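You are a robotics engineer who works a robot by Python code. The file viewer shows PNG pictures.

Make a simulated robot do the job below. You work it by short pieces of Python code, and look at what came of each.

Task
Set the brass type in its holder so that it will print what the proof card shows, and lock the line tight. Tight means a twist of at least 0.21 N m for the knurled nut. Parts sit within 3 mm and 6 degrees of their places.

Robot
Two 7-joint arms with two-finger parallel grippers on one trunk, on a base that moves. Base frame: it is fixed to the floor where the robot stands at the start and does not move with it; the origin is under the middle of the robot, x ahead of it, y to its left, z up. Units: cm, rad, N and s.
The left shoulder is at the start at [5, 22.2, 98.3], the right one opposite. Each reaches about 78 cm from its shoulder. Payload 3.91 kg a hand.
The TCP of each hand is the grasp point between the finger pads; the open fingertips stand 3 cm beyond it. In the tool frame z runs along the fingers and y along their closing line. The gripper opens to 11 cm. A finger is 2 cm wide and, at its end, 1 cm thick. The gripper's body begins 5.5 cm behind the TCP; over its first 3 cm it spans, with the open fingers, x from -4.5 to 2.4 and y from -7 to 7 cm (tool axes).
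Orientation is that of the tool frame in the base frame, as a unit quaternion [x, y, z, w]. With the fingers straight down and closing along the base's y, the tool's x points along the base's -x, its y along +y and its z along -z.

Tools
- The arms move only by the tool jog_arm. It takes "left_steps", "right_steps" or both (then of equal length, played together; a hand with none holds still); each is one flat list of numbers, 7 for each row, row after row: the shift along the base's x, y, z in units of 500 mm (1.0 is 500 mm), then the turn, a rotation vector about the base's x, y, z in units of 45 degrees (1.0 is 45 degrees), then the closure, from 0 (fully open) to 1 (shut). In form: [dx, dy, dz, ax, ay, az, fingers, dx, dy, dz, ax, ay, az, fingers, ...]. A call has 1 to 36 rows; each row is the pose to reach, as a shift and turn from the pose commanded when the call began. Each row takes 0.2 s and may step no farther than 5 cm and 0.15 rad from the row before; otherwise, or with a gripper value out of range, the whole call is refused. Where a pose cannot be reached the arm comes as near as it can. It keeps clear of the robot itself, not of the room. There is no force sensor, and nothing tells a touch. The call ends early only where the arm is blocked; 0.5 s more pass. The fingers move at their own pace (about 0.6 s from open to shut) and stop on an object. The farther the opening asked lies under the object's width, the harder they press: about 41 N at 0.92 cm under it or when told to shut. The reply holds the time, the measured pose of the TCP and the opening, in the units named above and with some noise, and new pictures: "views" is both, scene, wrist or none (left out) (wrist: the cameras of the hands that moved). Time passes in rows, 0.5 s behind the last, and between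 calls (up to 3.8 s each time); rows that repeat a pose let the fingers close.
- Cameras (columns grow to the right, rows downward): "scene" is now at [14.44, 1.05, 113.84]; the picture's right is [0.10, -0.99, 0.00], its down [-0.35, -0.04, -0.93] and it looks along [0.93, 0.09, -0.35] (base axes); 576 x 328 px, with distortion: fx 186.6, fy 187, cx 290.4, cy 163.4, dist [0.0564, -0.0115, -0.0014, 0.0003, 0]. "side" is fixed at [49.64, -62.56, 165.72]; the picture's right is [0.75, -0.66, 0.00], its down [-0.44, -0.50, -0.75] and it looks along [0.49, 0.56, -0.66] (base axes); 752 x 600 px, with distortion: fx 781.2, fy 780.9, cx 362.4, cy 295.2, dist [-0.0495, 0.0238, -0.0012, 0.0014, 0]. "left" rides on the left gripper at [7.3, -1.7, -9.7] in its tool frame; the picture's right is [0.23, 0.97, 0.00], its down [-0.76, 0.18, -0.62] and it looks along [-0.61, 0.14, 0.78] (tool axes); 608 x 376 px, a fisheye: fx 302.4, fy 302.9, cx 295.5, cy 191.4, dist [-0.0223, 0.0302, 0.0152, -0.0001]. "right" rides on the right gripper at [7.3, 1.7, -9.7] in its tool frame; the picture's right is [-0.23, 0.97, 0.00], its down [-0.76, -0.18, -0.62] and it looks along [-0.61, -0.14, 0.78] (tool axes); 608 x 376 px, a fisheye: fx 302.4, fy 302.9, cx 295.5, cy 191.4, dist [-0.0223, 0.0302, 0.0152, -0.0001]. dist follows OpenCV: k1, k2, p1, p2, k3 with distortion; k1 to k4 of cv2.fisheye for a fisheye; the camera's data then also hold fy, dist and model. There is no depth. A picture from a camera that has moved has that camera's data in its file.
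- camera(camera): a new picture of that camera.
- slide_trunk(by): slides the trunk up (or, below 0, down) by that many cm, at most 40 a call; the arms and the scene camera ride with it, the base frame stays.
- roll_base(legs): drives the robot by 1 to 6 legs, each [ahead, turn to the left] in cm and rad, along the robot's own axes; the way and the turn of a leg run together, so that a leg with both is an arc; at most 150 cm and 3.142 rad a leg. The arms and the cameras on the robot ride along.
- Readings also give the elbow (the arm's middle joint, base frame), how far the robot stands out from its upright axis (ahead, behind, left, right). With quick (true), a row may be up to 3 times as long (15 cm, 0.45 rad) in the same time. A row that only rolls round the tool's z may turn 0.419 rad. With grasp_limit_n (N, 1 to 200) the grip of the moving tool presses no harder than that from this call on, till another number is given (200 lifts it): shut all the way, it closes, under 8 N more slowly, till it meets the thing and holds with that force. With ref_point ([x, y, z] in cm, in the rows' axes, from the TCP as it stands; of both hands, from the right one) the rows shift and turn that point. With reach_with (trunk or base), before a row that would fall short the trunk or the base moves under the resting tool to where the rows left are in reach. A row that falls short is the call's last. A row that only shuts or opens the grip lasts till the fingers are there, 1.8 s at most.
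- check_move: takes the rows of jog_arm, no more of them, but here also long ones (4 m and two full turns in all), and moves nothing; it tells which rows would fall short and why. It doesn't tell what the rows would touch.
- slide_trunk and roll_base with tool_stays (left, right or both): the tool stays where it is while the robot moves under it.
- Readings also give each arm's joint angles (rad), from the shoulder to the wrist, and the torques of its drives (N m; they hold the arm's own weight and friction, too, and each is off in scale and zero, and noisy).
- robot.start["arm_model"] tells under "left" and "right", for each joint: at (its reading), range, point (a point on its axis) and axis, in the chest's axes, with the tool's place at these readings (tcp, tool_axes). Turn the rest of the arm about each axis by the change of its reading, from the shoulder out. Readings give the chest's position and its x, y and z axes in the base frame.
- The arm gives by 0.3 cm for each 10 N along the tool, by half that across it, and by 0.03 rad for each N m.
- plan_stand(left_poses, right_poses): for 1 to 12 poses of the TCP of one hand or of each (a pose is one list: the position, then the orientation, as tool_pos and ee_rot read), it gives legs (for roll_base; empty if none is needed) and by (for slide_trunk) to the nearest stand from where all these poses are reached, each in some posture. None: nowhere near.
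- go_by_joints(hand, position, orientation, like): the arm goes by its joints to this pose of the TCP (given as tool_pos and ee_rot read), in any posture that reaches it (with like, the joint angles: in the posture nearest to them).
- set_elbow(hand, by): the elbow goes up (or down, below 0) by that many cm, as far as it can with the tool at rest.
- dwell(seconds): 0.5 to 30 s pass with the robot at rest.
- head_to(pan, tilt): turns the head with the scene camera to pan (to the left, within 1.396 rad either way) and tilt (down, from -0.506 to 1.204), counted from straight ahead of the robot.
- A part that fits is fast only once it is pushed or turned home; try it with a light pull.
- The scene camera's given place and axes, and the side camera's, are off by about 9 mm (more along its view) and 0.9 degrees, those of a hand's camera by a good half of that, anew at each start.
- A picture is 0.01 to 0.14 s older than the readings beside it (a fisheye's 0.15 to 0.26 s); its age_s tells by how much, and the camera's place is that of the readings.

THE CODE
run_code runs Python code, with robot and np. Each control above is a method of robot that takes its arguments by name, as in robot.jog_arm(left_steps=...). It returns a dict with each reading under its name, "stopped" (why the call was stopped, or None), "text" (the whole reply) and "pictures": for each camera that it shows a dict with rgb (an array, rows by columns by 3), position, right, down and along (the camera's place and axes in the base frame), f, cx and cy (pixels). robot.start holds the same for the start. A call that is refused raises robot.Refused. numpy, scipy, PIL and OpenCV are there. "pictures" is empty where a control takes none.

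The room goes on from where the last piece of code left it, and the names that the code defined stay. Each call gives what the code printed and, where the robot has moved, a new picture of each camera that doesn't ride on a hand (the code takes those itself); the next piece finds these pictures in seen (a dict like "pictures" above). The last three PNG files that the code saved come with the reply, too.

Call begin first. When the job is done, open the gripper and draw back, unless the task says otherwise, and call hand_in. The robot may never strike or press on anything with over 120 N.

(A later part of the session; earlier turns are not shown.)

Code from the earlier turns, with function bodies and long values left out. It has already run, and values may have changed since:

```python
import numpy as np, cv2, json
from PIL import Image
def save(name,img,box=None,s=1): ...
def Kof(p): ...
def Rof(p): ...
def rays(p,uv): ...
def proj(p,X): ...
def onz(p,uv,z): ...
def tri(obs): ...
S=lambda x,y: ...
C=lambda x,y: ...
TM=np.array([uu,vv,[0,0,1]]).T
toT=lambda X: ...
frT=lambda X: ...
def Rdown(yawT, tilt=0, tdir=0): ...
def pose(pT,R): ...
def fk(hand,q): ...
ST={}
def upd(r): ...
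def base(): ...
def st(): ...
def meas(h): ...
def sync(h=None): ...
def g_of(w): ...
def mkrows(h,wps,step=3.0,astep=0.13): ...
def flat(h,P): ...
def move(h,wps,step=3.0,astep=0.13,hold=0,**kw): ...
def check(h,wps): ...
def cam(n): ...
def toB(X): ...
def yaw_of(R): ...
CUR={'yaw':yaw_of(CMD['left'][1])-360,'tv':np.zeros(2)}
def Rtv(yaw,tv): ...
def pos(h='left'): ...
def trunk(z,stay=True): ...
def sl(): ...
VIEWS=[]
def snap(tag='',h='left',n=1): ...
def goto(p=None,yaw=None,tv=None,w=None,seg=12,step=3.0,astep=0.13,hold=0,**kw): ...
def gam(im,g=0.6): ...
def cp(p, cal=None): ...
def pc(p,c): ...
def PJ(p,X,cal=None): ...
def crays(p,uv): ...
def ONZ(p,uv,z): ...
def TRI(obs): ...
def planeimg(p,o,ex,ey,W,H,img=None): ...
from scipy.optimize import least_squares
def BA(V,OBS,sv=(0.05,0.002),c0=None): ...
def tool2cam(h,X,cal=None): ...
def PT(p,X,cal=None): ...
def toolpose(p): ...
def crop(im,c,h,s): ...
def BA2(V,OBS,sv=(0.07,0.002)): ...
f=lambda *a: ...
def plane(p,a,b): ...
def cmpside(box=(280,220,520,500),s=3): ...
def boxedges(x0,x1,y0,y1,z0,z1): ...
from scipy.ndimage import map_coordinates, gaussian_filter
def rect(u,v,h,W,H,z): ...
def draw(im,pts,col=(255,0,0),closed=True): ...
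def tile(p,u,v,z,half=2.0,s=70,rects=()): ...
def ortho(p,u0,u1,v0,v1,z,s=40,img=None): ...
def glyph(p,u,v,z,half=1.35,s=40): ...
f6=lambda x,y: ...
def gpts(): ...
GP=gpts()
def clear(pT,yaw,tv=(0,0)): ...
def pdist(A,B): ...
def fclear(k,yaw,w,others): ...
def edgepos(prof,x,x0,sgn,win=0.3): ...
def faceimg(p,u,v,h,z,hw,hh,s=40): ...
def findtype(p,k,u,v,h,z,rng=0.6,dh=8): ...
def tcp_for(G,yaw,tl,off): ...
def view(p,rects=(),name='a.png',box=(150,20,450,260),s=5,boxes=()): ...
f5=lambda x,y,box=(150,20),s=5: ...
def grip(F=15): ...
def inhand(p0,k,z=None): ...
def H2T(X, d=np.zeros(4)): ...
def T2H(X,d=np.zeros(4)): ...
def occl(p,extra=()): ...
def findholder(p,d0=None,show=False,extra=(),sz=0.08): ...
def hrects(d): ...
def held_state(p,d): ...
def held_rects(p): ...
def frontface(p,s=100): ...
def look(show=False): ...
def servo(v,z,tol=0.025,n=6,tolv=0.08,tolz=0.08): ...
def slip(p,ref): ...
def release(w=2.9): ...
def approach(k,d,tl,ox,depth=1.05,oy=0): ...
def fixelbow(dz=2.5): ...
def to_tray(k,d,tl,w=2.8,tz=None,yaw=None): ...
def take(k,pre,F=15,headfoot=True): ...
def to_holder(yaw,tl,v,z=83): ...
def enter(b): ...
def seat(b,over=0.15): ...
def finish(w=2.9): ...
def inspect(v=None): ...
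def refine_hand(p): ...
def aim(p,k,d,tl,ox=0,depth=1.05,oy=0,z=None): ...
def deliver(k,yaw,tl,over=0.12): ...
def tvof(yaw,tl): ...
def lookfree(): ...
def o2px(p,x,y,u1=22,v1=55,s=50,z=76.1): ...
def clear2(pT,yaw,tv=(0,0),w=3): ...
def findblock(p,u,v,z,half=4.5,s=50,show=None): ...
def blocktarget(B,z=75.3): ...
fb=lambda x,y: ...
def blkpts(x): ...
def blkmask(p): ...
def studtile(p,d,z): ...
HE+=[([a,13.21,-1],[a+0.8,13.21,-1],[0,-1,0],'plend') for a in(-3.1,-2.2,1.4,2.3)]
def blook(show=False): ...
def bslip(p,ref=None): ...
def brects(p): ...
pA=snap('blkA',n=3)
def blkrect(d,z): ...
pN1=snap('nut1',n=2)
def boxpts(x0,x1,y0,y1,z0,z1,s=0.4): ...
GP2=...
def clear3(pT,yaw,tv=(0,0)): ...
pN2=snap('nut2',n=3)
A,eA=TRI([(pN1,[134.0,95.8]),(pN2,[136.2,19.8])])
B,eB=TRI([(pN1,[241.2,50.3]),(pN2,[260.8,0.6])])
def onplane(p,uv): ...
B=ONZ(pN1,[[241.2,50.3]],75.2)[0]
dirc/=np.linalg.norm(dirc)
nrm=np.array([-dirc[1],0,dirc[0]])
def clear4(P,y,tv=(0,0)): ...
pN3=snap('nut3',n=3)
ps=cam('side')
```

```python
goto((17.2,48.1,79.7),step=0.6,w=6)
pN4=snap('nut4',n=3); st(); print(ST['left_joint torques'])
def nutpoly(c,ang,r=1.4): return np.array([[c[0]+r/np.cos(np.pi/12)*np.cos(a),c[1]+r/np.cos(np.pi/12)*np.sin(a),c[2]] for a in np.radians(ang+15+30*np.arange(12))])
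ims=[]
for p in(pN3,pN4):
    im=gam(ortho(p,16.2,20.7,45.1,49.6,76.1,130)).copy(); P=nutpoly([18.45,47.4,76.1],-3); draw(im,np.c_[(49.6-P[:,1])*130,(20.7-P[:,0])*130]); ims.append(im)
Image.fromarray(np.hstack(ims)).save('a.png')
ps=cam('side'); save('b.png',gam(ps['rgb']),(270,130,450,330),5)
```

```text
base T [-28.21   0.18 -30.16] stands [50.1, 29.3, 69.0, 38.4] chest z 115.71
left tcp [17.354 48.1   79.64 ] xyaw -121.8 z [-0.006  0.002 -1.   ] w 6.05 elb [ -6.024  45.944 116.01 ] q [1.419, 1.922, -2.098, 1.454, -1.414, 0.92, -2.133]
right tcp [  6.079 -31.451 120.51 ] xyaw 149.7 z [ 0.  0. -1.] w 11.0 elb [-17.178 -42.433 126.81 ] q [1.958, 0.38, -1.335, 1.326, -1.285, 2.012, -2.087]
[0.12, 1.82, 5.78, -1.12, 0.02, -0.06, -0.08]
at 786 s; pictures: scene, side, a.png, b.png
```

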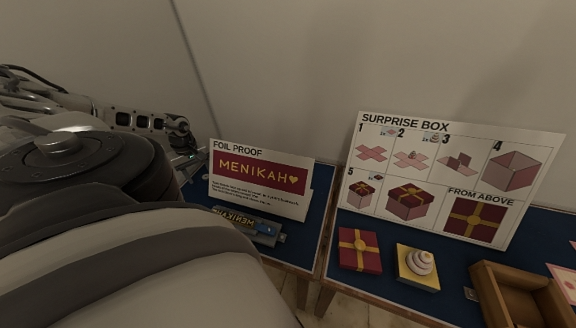

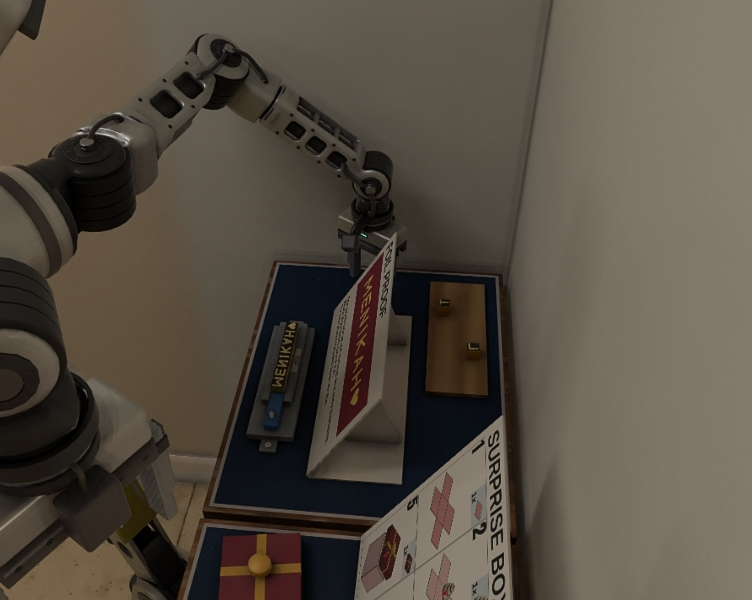

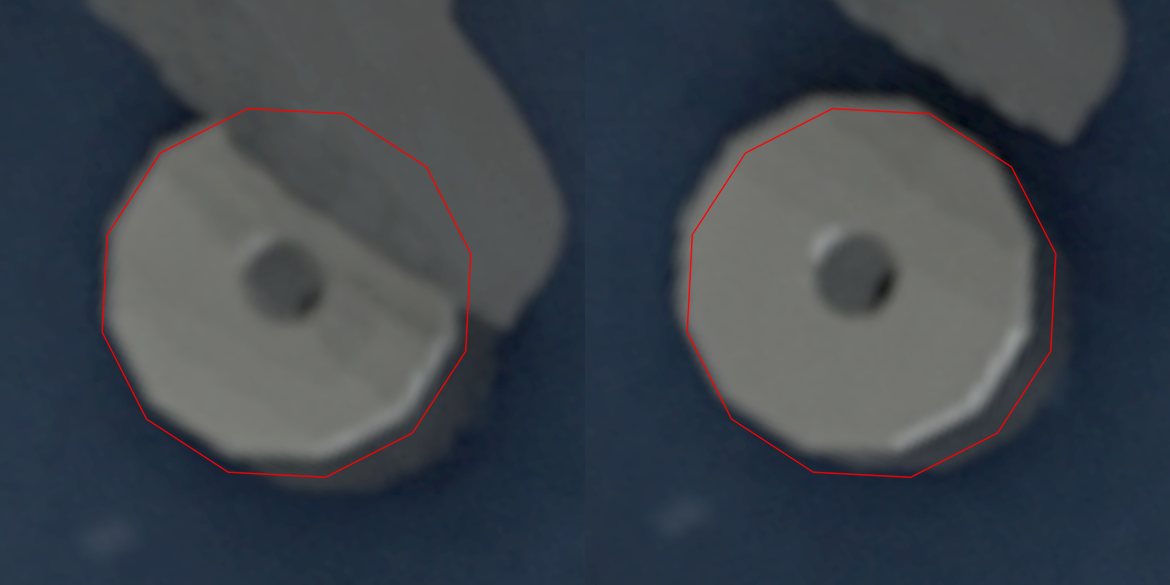

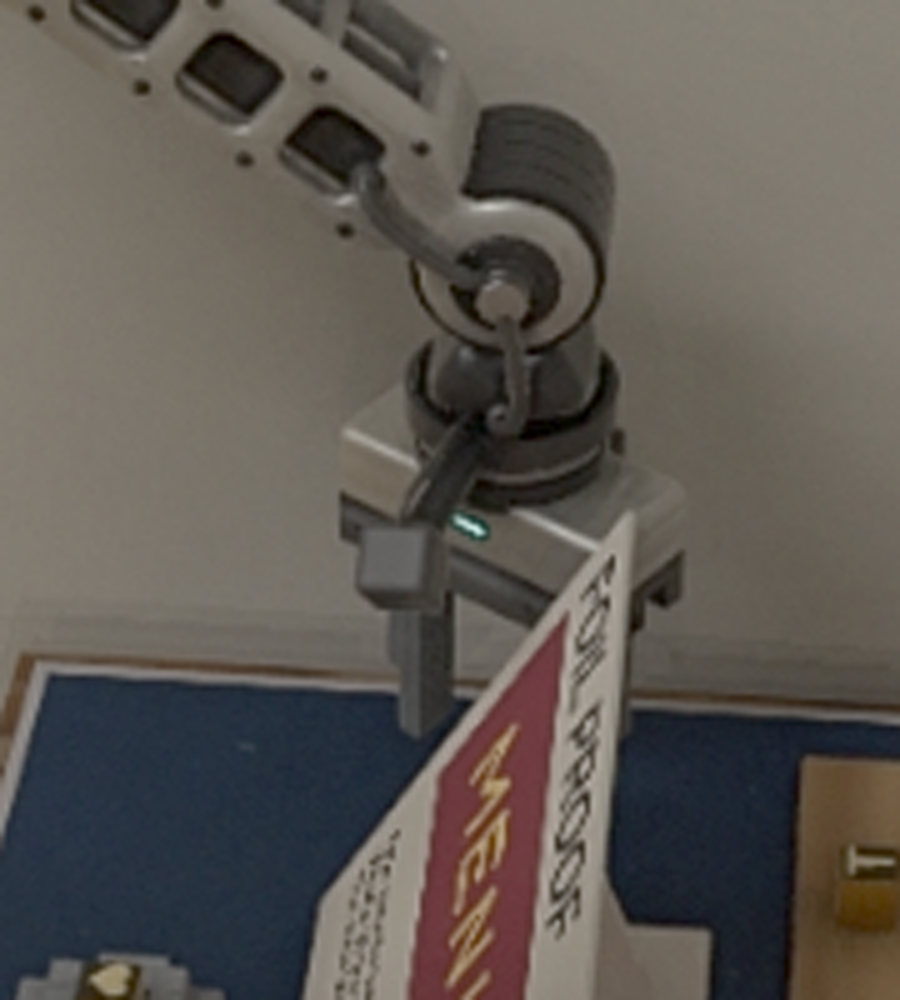

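```python
def radial(p,g,Rm,c,a,r0,rng,half,sign):
    n=np.array([np.cos(a),np.sin(a),0]); t=np.array([-np.sin(a),np.cos(a),0]); off=np.arange(-rng-.08,rng+.081,0.01)
    X=(n*(r0+off)[:,None,None]+t*np.linspace(-half,half,5)[None,:,None]).reshape(-1,3)@Rm.T+c; uv=PJ(p,X)
    pr=map_coordinates(g,[uv[:,1],uv[:,0]],order=1).reshape(len(off),5).mean(1); gr=sign*np.gradient(gaussian_filter(pr,2.5)); i=8+np.argmax(gr[8:-8]); return r0+off[i],gr[i]
def findhole(p,c,Rm=np.eye(3),r0=0.3,sign=1):
    g=p['rgb'].astype(float).mean(2); c=np.array(c,float); A_=np.radians(np.arange(0,360,15))
    for rng in(0.22,0.12,0.08):
        o=np.array([radial(p,g,Rm,c,a,r0,rng,0.02,sign) for a in A_]); P=np.c_[o[:,0]*np.cos(A_),o[:,0]*np.sin(A_)]
        s=least_squares(lambda x:(np.linalg.norm(P-x[:2],axis=1)-x[2])/0.02,[0,0,r0],loss='soft_l1'); c=c+Rm@[s.x[0],s.x[1],0]; r0=s.x[2]
    return c,r0
def findnut(p,c,ang,Rm=np.eye(3),show=True):
    g=p['rgb'].astype(float).mean(2); c=np.array(c,float); r0=1.38
    for rng in(0.25,0.12):
        A_=np.radians(ang+30*np.arange(12)); o=np.array([radial(p,g,Rm,c,a,r0,rng,0.2,-1) for a in A_])
        s=least_squares(lambda x:(x[0]*np.cos(A_)+x[1]*np.sin(A_)+x[2]-o[:,0])/0.02*np.clip(o[:,1]/2,0,1),[0,0,r0],loss='soft_l1'); c=c+Rm@[s.x[0],s.x[1],0]; r0=s.x[2]
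    if show: print('  flats',np.round(o[:,0],2),np.round(o[:,1],1))
    return c,r0
for p in(pN3,pN4):
    print(findhole(p,[18.55,47.47,76.1]),findnut(p,[18.55,47.47,76.1],-3),toolpose(p)[1], np.array(p['cmd'][0]))
goto((18.45,47.65,79.3),yaw=-122.5,w=5,step=0.5)
pN5=snap('nut5',n=3); c5,r5=findhole(pN5,[18.55,47.47,76.1]); print(c5,r5,findnut(pN5,c5,-3)); Rt,t=toolpose(pN5); print('in tool',Rt.T@(c5-t),t,ST['left_joint torques'])
save('a.png',gam(pN5['rgb']),(170,50,430,250),4)
```

```text
flats [1.43 1.35 1.35 1.35 1.35 1.35 1.35 1.36 1.35 1.32 1.32 1.29] [0.  2.1 3.3 3.5 4.3 4.6 4.  4.8 4.5 0.7 0.1 0.1]
(array([18.532, 47.417, 76.1  ]), np.float64(0.31089770762151414)) (array([18.537, 47.417, 76.1  ]), np.float64(1.3482113193765837)) [15.405 48.197 79.836] [117.954  17.162  79.9  ]
  flats [1.35 1.35 1.35 1.35 1.35 1.34 1.35 1.36 1.36 1.34 1.35 1.35] [3.3 3.2 3.4 3.5 3.7 4.1 3.4 5.7 6.3 4.1 3.4 3.2]
(array([18.578, 47.515, 76.1  ]), np.float64(0.31455221903553227)) (array([18.585, 47.518, 76.1  ]), np.float64(1.3509516991379609)) [17.304 48.172 79.688] [119.175  15.703  79.7  ]
  flats [1.35 1.34 1.34 1.34 1.34 1.33 1.35 1.34 1.35 1.33 1.33 1.35] [3.8 3.6 3.3 3.4 3.5 3.9 4.2 5.  6.5 4.3 3.9 3.9]
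[18.392 47.338 76.1  ] 0.31226780738882315 (array([18.398, 47.343, 76.1  ]), np.float64(1.3434686570854497))
in tool [ 0.256 -0.144  3.031] [18.417 47.632 79.131] [0.39, 1.4, 5.96, -1.19, 0.03, -0.06, -0.09]
at 789 s; pictures: scene, side, a.png
```

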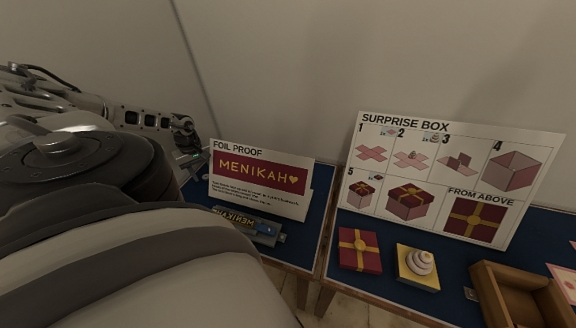

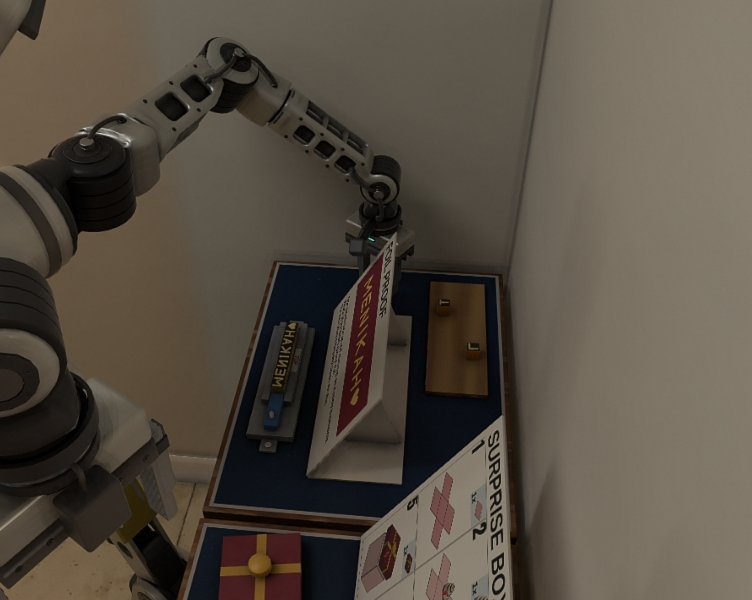

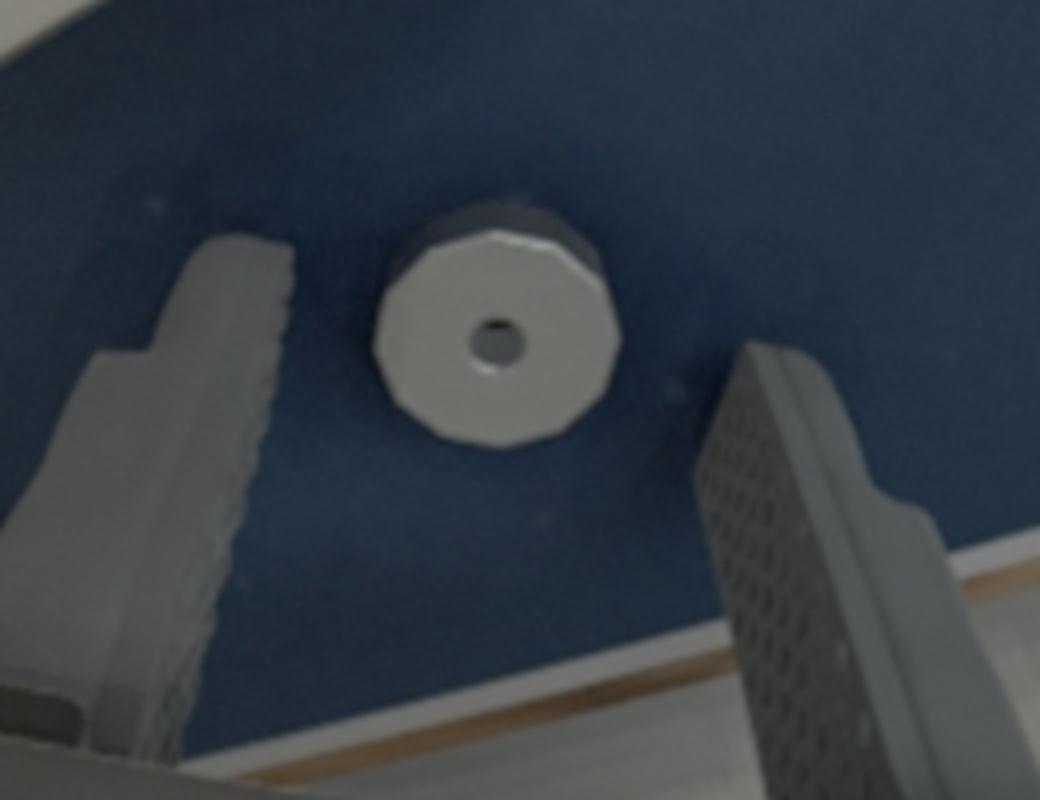

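```python
goto((18.44,47.38,78.45),yaw=-123,w=4.2,step=0.3)
def nutintool(p,guess=(0,0,2.2),R_=1.352,show=False):
    Rt,t=toolpose(p); c=np.array(guess,float); Rm=Rt@np.diag([1,-1,-1.])
    ch,rh=findhole(p,t+Rt@c,Rm); cn,rn=findnut(p,ch,0,Rm,show)
    R,tc=cp(p); k=R_/rn; cs=tc+(ch-tc)*k
    return Rt.T@(ch-t),Rt.T@(cn-t),rn,Rt.T@(cs-t),rh
pN6=snap('nut6',n=3); print(nutintool(pN6,show=True),toolpose(pN6)[1],ST['left_joint torques'])
save('a.png',gam(pN6['rgb']),(170,50,430,250),4)
```

```text
flats [1.35 1.33 1.33 1.35 1.34 1.34 1.34 1.34 1.33 1.33 1.35 1.34] [7.2 4.9 4.3 4.5 4.1 3.7 3.6 3.8 3.9 4.2 4.7 5.3]
(array([ 0.019, -0.04 ,  2.2  ]), array([ 0.008, -0.044,  2.2  ]), np.float64(1.338350554172297), array([-0.047, -0.024,  2.315]), np.float64(0.3129820415882827)) [18.468 47.352 78.322] [0.85, 1.86, 5.54, -1.32, 0.04, -0.06, -0.06]
at 791 s; pictures: scene, side, a.png
```

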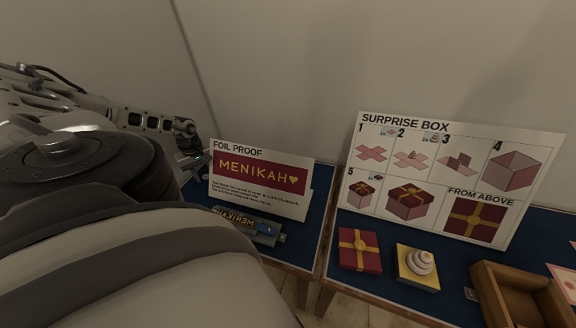

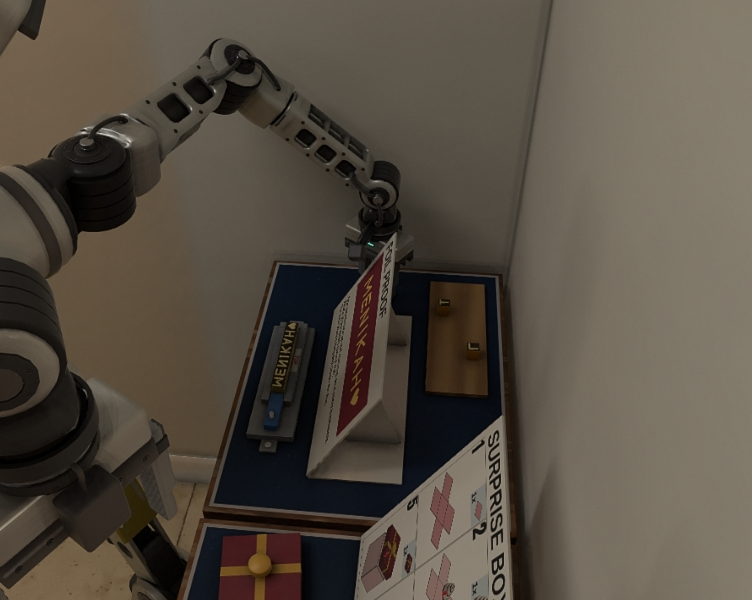

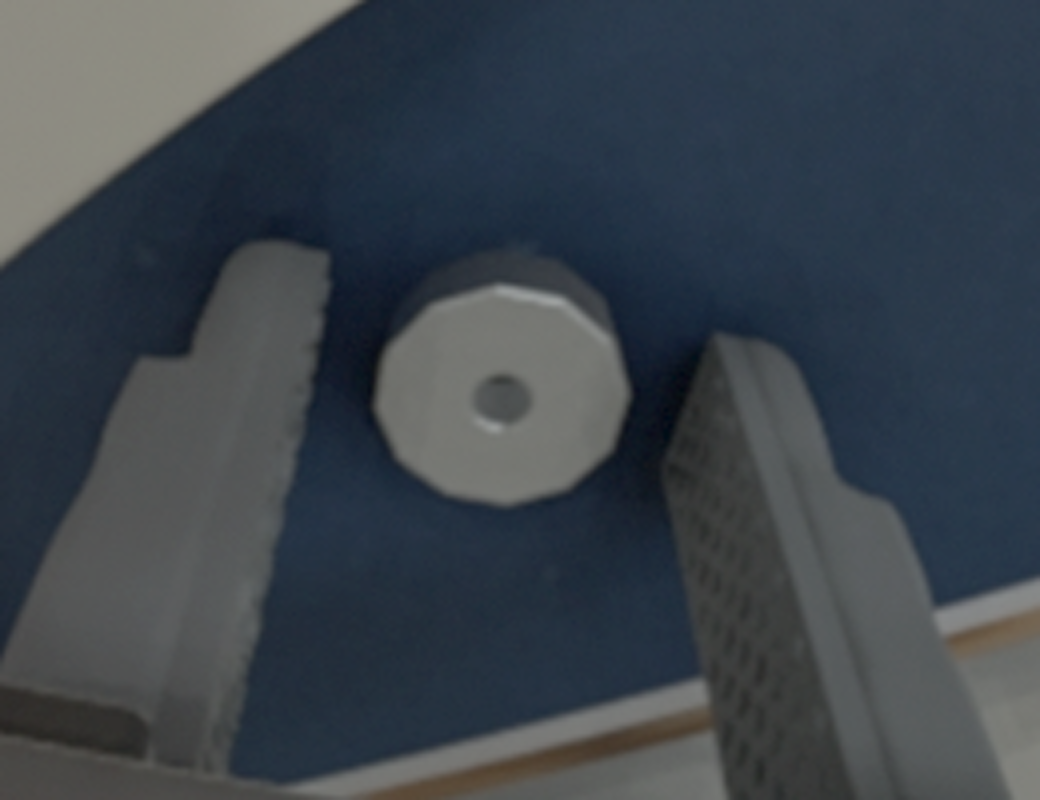

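```python
grip(20)
goto((18.4,48.0,79.5),step=0.4)
pN7=snap('nut7',n=2); print(nutintool(pN7,show=True),ST['left_gripper_width'])
goto((15,48.15,79.9),yaw=-122,step=0.9)
goto((11.5,47.8,81),step=1.2)
goto((8.5,45,86),step=2)
pN8=snap('nut8',n=4); print(nutintool(pN8,show=True),ST['left_gripper_width']); st()
save('a.png',gam(pN8['rgb']),(170,50,430,250),4)
```

```text
width 2.62
  flats [1.35 1.34 1.32 1.25 1.33 1.35 1.34 1.34 1.33 1.31 1.34 1.34] [6.6 3.5 1.3 0.3 1.5 2.9 2.9 2.9 2.3 1.4 3.  4.3]
(array([ 0.012, -0.027,  2.2  ]), array([-0.001, -0.032,  2.2  ]), np.float64(1.3364776608023774), array([-0.062, -0.008,  2.331]), np.float64(0.31605203470746823)) 2.62
  flats [1.34 1.33 1.31 1.21 1.32 1.34 1.34 1.33 1.32 1.3  1.34 1.34] [6.2 2.8 1.4 0.3 1.5 3.  3.1 2.7 2.1 1.4 2.5 3.6]
(array([ 0.008, -0.03 ,  2.2  ]), array([ 0.002, -0.032,  2.2  ]), np.float64(1.3357315464718866), array([-0.071, -0.01 ,  2.338]), np.float64(0.3076851996139285)) 2.62
base T [-28.21   0.18 -30.16] stands [50.1, 29.3, 61.7, 38.6] chest z 116.36
left tcp [ 8.512 45.112 86.06 ] xyaw -122.0 z [-0.003 -0.    -1.   ] w 2.62 elb [-15.459  46.444 120.5  ] q [1.292, 2.281, -1.904, 1.915, -1.576, 1.0, -1.995]
right tcp [  6.079 -31.451 120.51 ] xyaw 149.7 z [ 0.  0. -1.] w 11.0 elb [-17.194 -42.773 127.49 ] q [1.948, 0.387, -1.337, 1.344, -1.288, 2.002, -2.082]
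at 801 s; pictures: scene, side, a.png
```

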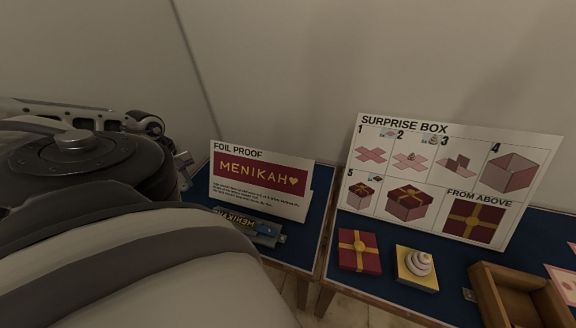

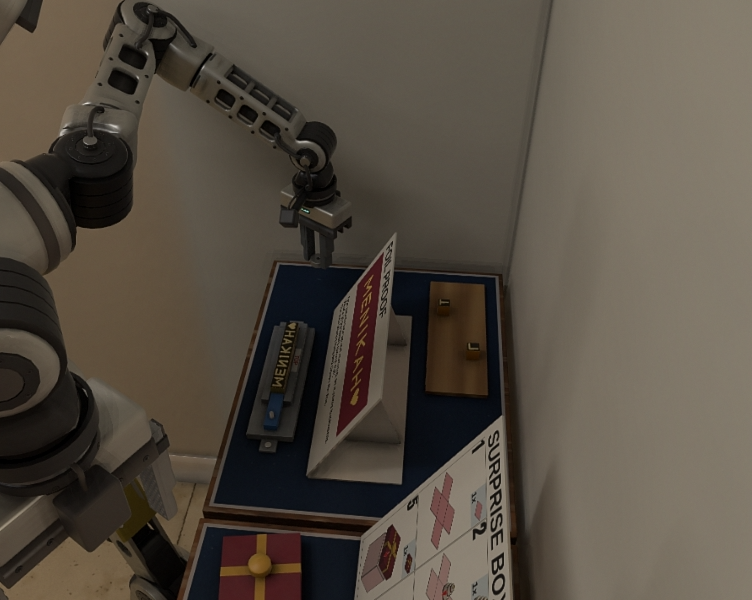

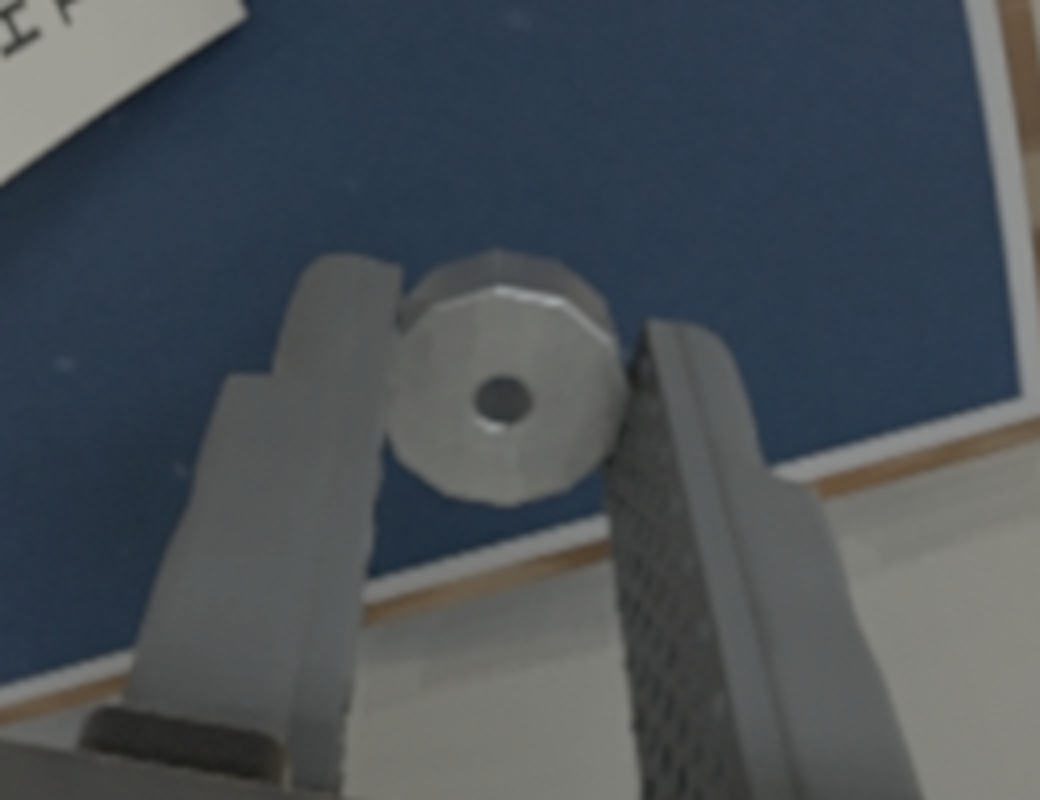

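```python
goto((6.5,32,87),step=3)
trunk(122)
goto((5.8,18,86),yaw=-90,step=3)
fixelbow(0)
goto((5.85,15.9,84.6),step=1)
st()
NT=np.array([-0.02,-0.025,2.25])
# thickness from the near bottom corner
R,tc=cp(pN8); Rt,t=toolpose(pN8)
for th in(0.9,1.0,1.1,1.2): print(th,(PT(pN8,NT+[1.4*np.cos(np.radians(-15)),1.4*np.sin(np.radians(-15)),th])-[170,50]+.5)*4-.5)
print((PT(pN8,NT+[1.4*np.cos(np.radians(-15)),1.4*np.sin(np.radians(-15)),0])-[170,50]+.5)*4-.5)
def nmask(p):
    return [PT(p,[NT+[1.5*np.cos(a),1.5*np.sin(a),z] for a in np.arange(0,6.28,.5) for z in(0,1.1)]), PJ(p,H2T([[a,b,c] for a in(-1.1,1.1) for b in(14,20.5) for c in(-1,0.1)],np.zeros(4)))]
def nlook(show=False,n=2):
    p=snap('n',n=n); d=findholder(p,show=show,sz=0.05,extra=nmask(p)); Rt,t=toolpose(p)
    h=T2H(t+Rt@(NT+[0,0,1.0]),d)[0]
    print('  nut bottom',h,'| cmd',pos(),'d',d[:3],'tq',ST['left_joint torques']); return p,d,h
p,d,h=nlook(True,3)
c=H2T([0,15.84,1.2],d)[0]
view(p,[blkrect(d,0),[c+0.3*np.array([np.cos(a),np.sin(a),0]) for a in np.arange(0,6.28,.5)]],'a.png',(220,30,420,230),5)
```

```text
base T [-28.21   0.18 -30.16] stands [50.2, 29.3, 58.1, 38.5] chest z 122.12
left tcp [ 5.886 15.844 84.56 ] xyaw -90.1 z [-0.004  0.006 -1.   ] w 2.62 elb [  6.545  39.84  119.6  ] q [1.34, 1.443, -2.21, 2.354, -2.278, 1.028, 0.08]
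right tcp [  6.066 -31.302 126.78 ] xyaw 149.7 z [ 0.  0. -1.] w 11.0 elb [-17.117 -42.749 133.   ] q [1.955, 0.382, -1.335, 1.332, -1.286, 2.009, -2.086]
0.9 [[497.543 249.124]]
1.0 [[497.487 245.578]]
1.1 [[497.432 242.08 ]]
1.2 [[497.378 238.629]]
[[498.079 283.387]]
  holder d [ 0.07  -0.116 -0.007] yaw -0.06 {'plate-1': (0.0, 4), 'plate1': (-0.0, 2), 'plend': (0.0, 6), 'rail-2': (-0.03, 5)}
  nut bottom [ 0.083 15.921  4.331] | cmd [ 5.85 15.9  84.6 ] d [ 0.07  -0.116 -0.007] tq [3.67, 1.19, 4.4, 2.35, 0.01, -0.06, -0.06]
at 809 s; pictures: scene, side, a.png
```

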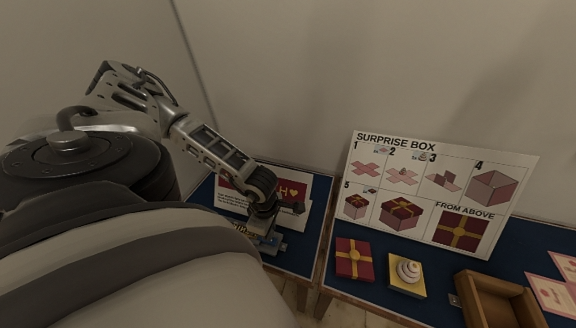

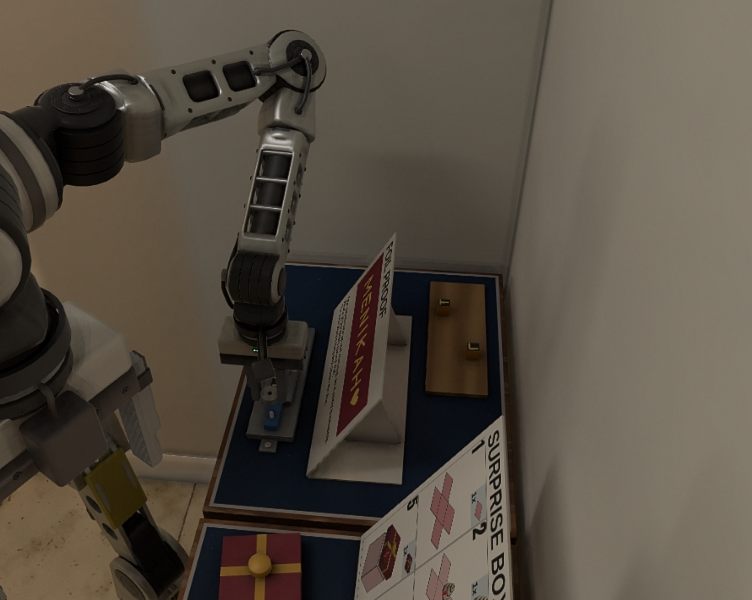

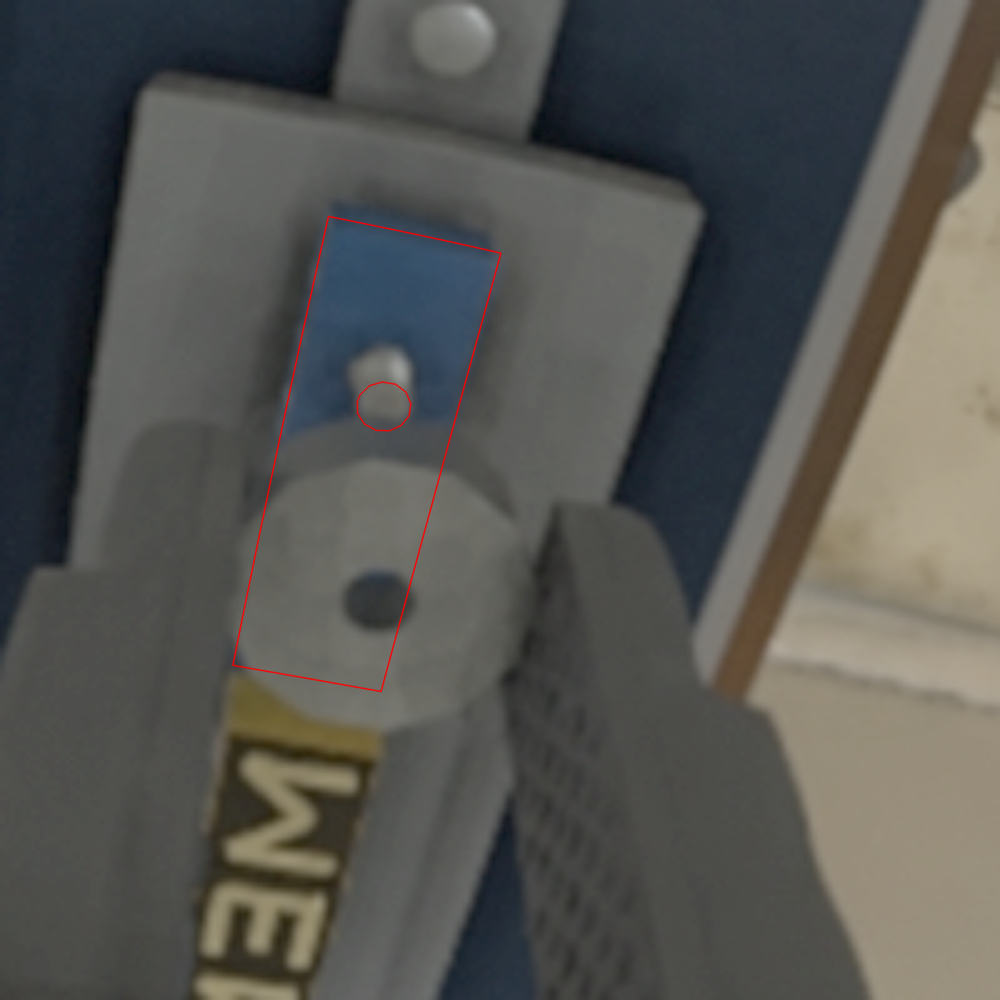

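```python
goto((5.79,15.84,82.6),step=0.6)
p,d,h=nlook(True,2)
q=pos(); goto((q[0]-h[0]*0.8,q[1]-(h[1]-15.84)*0.8,81.75),step=0.3)
p,d,h=nlook(True,3)
view(p,[blkrect(d,0)],'a.png',(220,30,420,230),5)
```

```text
holder d [ 0.115  0.123 -0.14 ] yaw -0.14 {'plate-1': (-0.01, 1), 'plate1': (-0.02, 2), 'plend': (-0.0, 6), 'rail-2': (-0.03, 3)}
  nut bottom [ 0.086 16.     2.294] | cmd [ 5.79 15.84 82.6 ] d [ 0.115  0.123 -0.14 ] tq [4.36, 1.68, 4.08, 2.6, -0.01, -0.09, -0.07]
  holder d [ 0.082  0.041 -0.026] yaw -0.10 {'plate-1': (-0.0, 1), 'plate1': (-0.02, 1), 'plend': (-0.0, 6), 'rail-2': (-0.03, 2)}
  nut bottom [ 0.034 15.738  1.443] | cmd [ 5.721 15.712 81.75 ] d [ 0.082  0.041 -0.026] tq [4.19, 2.08, 4.15, 2.49, -0.04, -0.1, -0.02]
at 814 s; pictures: scene, side, a.png
```

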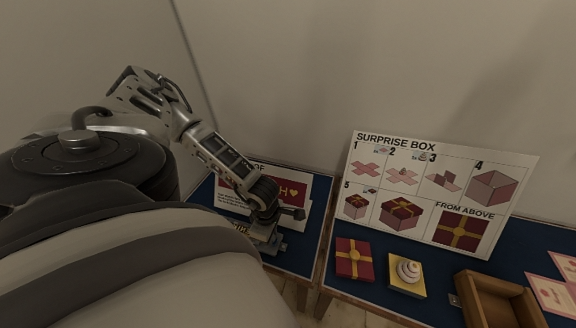

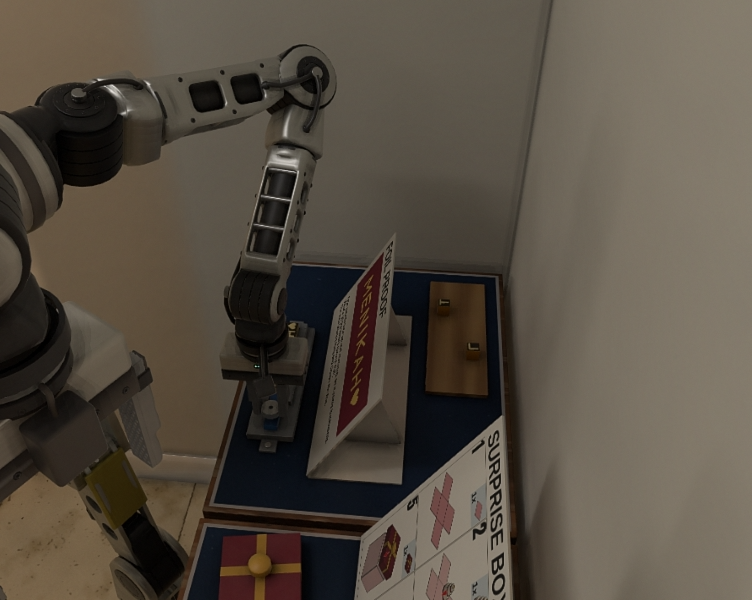

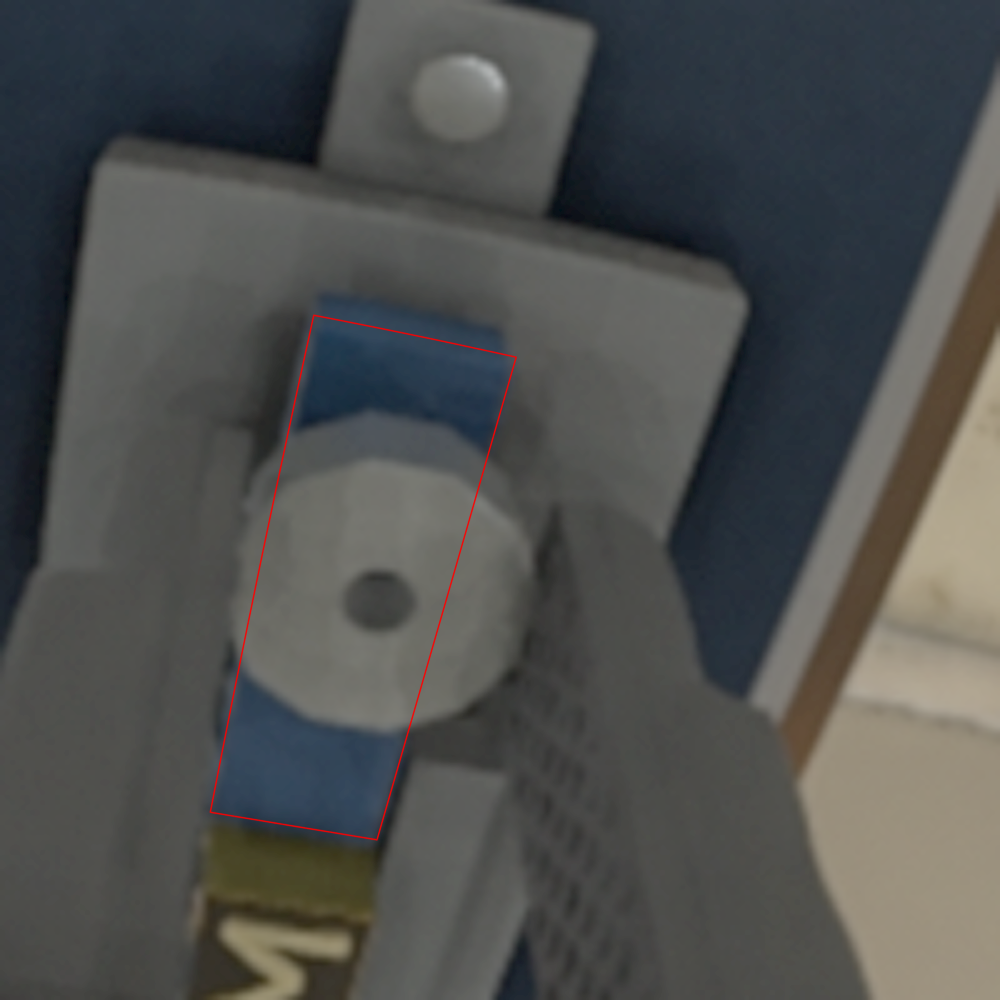

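```python
for sg in(-1,1):
    for v0 in(13.5,14.0,14.5,15.0): HE.append((np.array([sg*3.42,v0,-1.]),np.array([sg*3.42,v0+0.55,-1.]),[sg,0,0],'plate%d'%sg))
ps_=[v for v in VIEWS if v['tag']=='n'][-3:]
def head(p,d):
    c,r=findhole(p,H2T([0,12.3,-1.5],d)[0],r0=0.5,sign=-1); c,r=findhole(p,c,r0=r,sign=-1); return T2H(c,d)[0],r
for p in ps_:
    d=findholder(p,show=True,sz=0.1,extra=nmask(p)); Rt,t=toolpose(p); print(T2H(t+Rt@(NT+[0,0,1.0]),d)[0],head(p,d), nutintool(p)[0])
d=findholder(ps_[0],sz=0.1,extra=nmask(ps_[0]))
ims=[studtile(ps_[0],d,1.2),studtile(pA,findholder(pA,sz=0.1,extra=nmask(pA)[1:]),1.2)]
Image.fromarray(np.hstack(ims)).save('a.png')
```

```text
holder d [ 0.068 -0.115 -0.014] yaw -0.07 {'plate-1': (0.0, 8), 'plate1': (-0.0, 6), 'plend': (0.0, 6), 'rail-2': (-0.03, 5)}
[ 0.086 15.919  4.338] (array([-0.013, 12.046, -1.5  ]), np.float64(0.45898153656456775)) [-0.005 -0.031  2.2  ]
  holder d [ 0.103  0.139 -0.21 ] yaw -0.13 {'plate-1': (-0.0, 5), 'plate1': (-0.0, 6), 'plend': (-0.0, 6), 'rail-2': (-0.03, 3)}
[ 0.095 15.984  2.365] (array([-0.005, 12.032, -1.5  ]), np.float64(0.45839001426908743)) [-0.002 -0.034  2.2  ]
  holder d [ 0.071  0.051 -0.065] yaw -0.09 {'plate-1': (0.0, 5), 'plate1': (-0.0, 5), 'plend': (-0.0, 6), 'rail-2': (-0.03, 2)}
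[ 0.043 15.727  1.483] (array([-0.008, 12.036, -1.5  ]), np.float64(0.4613230505798454)) [-0.002 -0.029  2.2  ]
at 814 s; pictures: a.png
```

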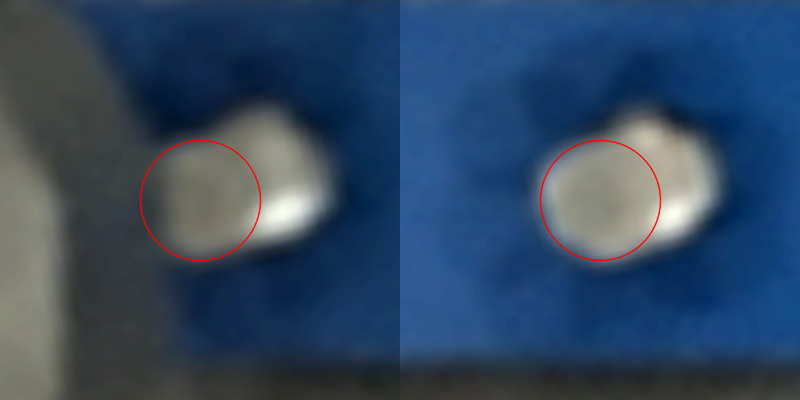

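```python
def nlook(show=False,n=2):
    p=snap('n',n=n); d=findholder(p,show=show,sz=0.1,extra=nmask(p)); Rt,t=toolpose(p)
    h=T2H(t+Rt@(NT+[0,0,1.0]),d)[0]; hc=nutintool(p)[0]
    print('  nut bottom',h,'| cmd',pos(),'yaw %.0f'%CUR['yaw'],'hole in tool',hc[:2],'tq',ST['left_joint torques']); return p,d,h
goto((5.69,15.79,81.6),step=0.15)
p,d,h=nlook()
if np.hypot(h[0],h[1]-15.82)>0.05:
    q=pos(); goto((q[0]-h[0]*0.8,q[1]-(h[1]-15.82)*0.8,81.55),step=0.15); p,d,h=nlook()
```

```text
nut bottom [-0.065 15.768  1.398] | cmd [ 5.69 15.79 81.6 ] yaw -90 hole in tool [-0.    -0.032] tq [3.99, 2.19, 3.82, 2.31, 0.11, -0.03, -0.05]
  nut bottom [ 0.021 15.813  1.278] | cmd [ 5.742 15.831 81.55 ] yaw -90 hole in tool [ 0.017 -0.03 ] tq [4.58, 1.87, 4.28, 2.27, -0.04, -0.09, -0.05]
at 817 s; pictures: scene, side
```

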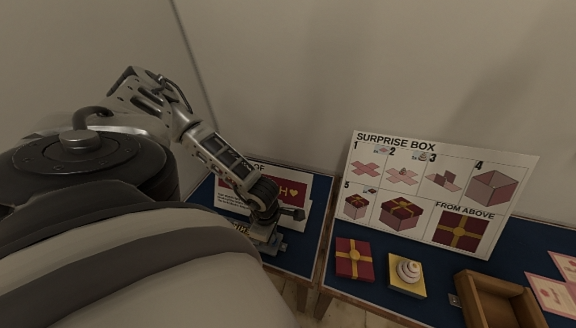

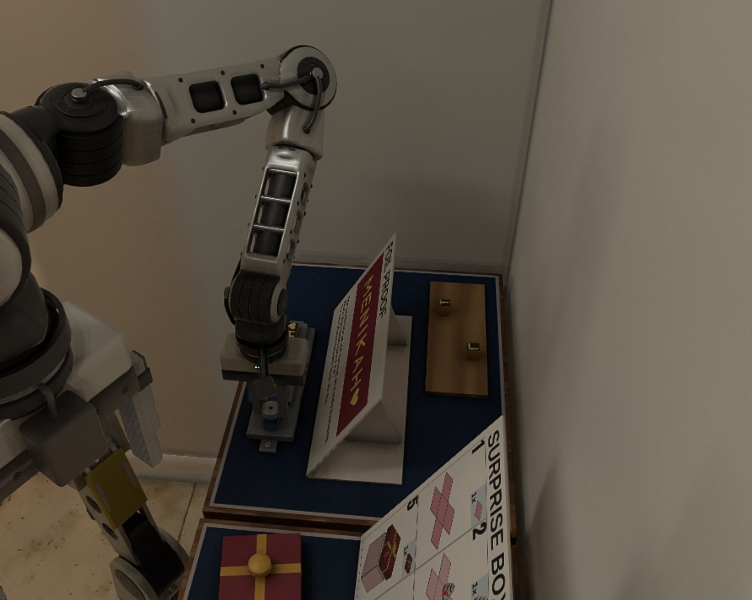

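```python
for z in(81.38,81.22,81.06):
    goto((5.735,15.835,z),step=0.1); p,d,h=nlook()
    if ST['left_joint torques'][3]<1.4: break
```

```text
nut bottom [ 0.029 15.805  1.165] | cmd [ 5.735 15.835 81.38 ] yaw -90 hole in tool [ 0.019 -0.031] tq [4.43, 1.94, 4.24, 2.36, -0.02, -0.08, -0.07]
  nut bottom [ 0.02  15.781  0.944] | cmd [ 5.735 15.835 81.22 ] yaw -90 hole in tool [ 0.019 -0.03 ] tq [4.18, 2.25, 4.03, 2.4, 0.0, 0.08, -0.05]
  nut bottom [ 0.018 15.751  0.806] | cmd [ 5.735 15.835 81.06 ] yaw -90 hole in tool [ 0.047 -0.035] tq [3.7, 2.97, 3.22, 2.01, 0.06, 0.47, -0.03]
at 822 s; pictures: scene, side
```

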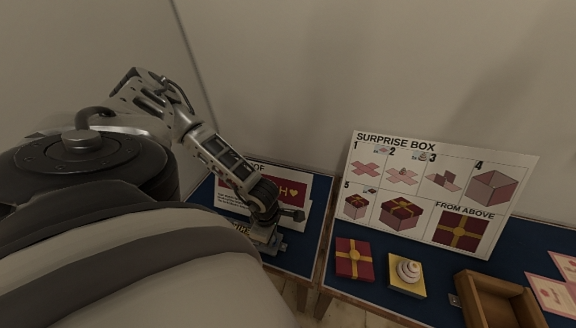

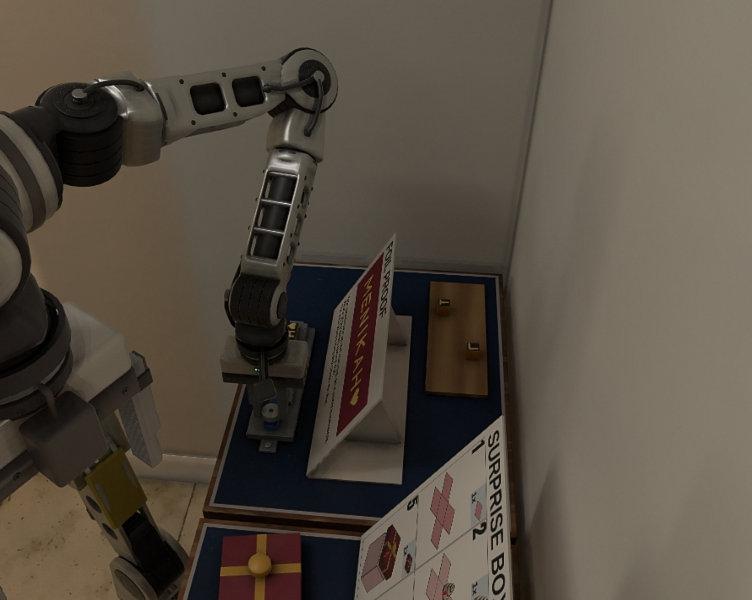

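```python
AM=robot.start['arm_model']['left']
print(AM if len(str(AM))<2500 else list(AM))
print({k:v for k,v in ST.items() if 'chest' in k})
save('a.png',gam(p['rgb']),(220,30,420,230),5)
T=[]
for i in range(6): upd(robot.dwell(seconds=0.5)); T.append(ST['left_joint torques'])
print(np.mean(T,0),np.std(T,0)); st()
```

```text
{'at': [1.92841, 0.82362, -1.33273, 1.73678, -1.21929, 2.00992, -2.11866], 'range': [[-1.15192, 2.96706], [-0.40143, 2.56563], [-2.56563, 2.56563], [0.03491, 2.51327], [-2.86234, 2.86234], [-2.00713, 2.00713], [-3.00197, 3.00197]], 'point': [[5.0, 15.78, 0.0], [5.0, 22.22, 0.0], [10.68, 28.77, 2.12], [25.12, 42.74, 8.02], [30.91, 36.84, 12.56], [40.16, 21.71, 20.88], [40.16, 21.72, 15.38]], 'axis': [[0.0, -1.0, 0.0], [-0.35, 0.0, 0.9368], [-0.6366, -0.7336, -0.2378], [0.5022, -0.1603, -0.8497], [-0.472, 0.7726, -0.4247], [0.8532, 0.5216, 0.0006], [-0.0002, -0.0007, 1.0]], 'slides': [False, False, False, False, False, False, False], 'tcp': [40.16, 21.73, 1.88], 'tool_axes': [[-1.0, -0.0008, -0.0002], [-0.0008, 1.0, 0.0007], [0.0002, 0.0007, -1.0]]}
{'chest position': [53.22, 16.35, 122.12], 'chest axes': [[0.2187, -0.9758, -0.0001], [0.9758, 0.2187, 0.0002], [-0.0001, -0.0002, 1.0]]}
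[ 3.652  2.713  3.198  1.823  0.117  0.433 -0.075] [0.136 0.151 0.151 0.096 0.017 0.005 0.01 ]
base T [-28.21   0.18 -30.16] stands [50.2, 29.3, 57.6, 38.5] chest z 122.12
left tcp [ 5.876 15.716 81.12 ] xyaw -90.1 z [-0.003 -0.001 -1.   ] w 2.53 elb [  8.238  37.828 118.36 ] q [1.246, 1.347, -2.225, 2.257, -2.367, 0.935, 0.164]
right tcp [  6.06  -31.324 126.78 ] xyaw 149.7 z [ 0.  0. -1.] w 11.0 elb [-17.117 -42.749 133.   ] q [1.955, 0.382, -1.335, 1.332, -1.286, 2.009, -2.086]
at 825 s; pictures: scene, side, a.png
```

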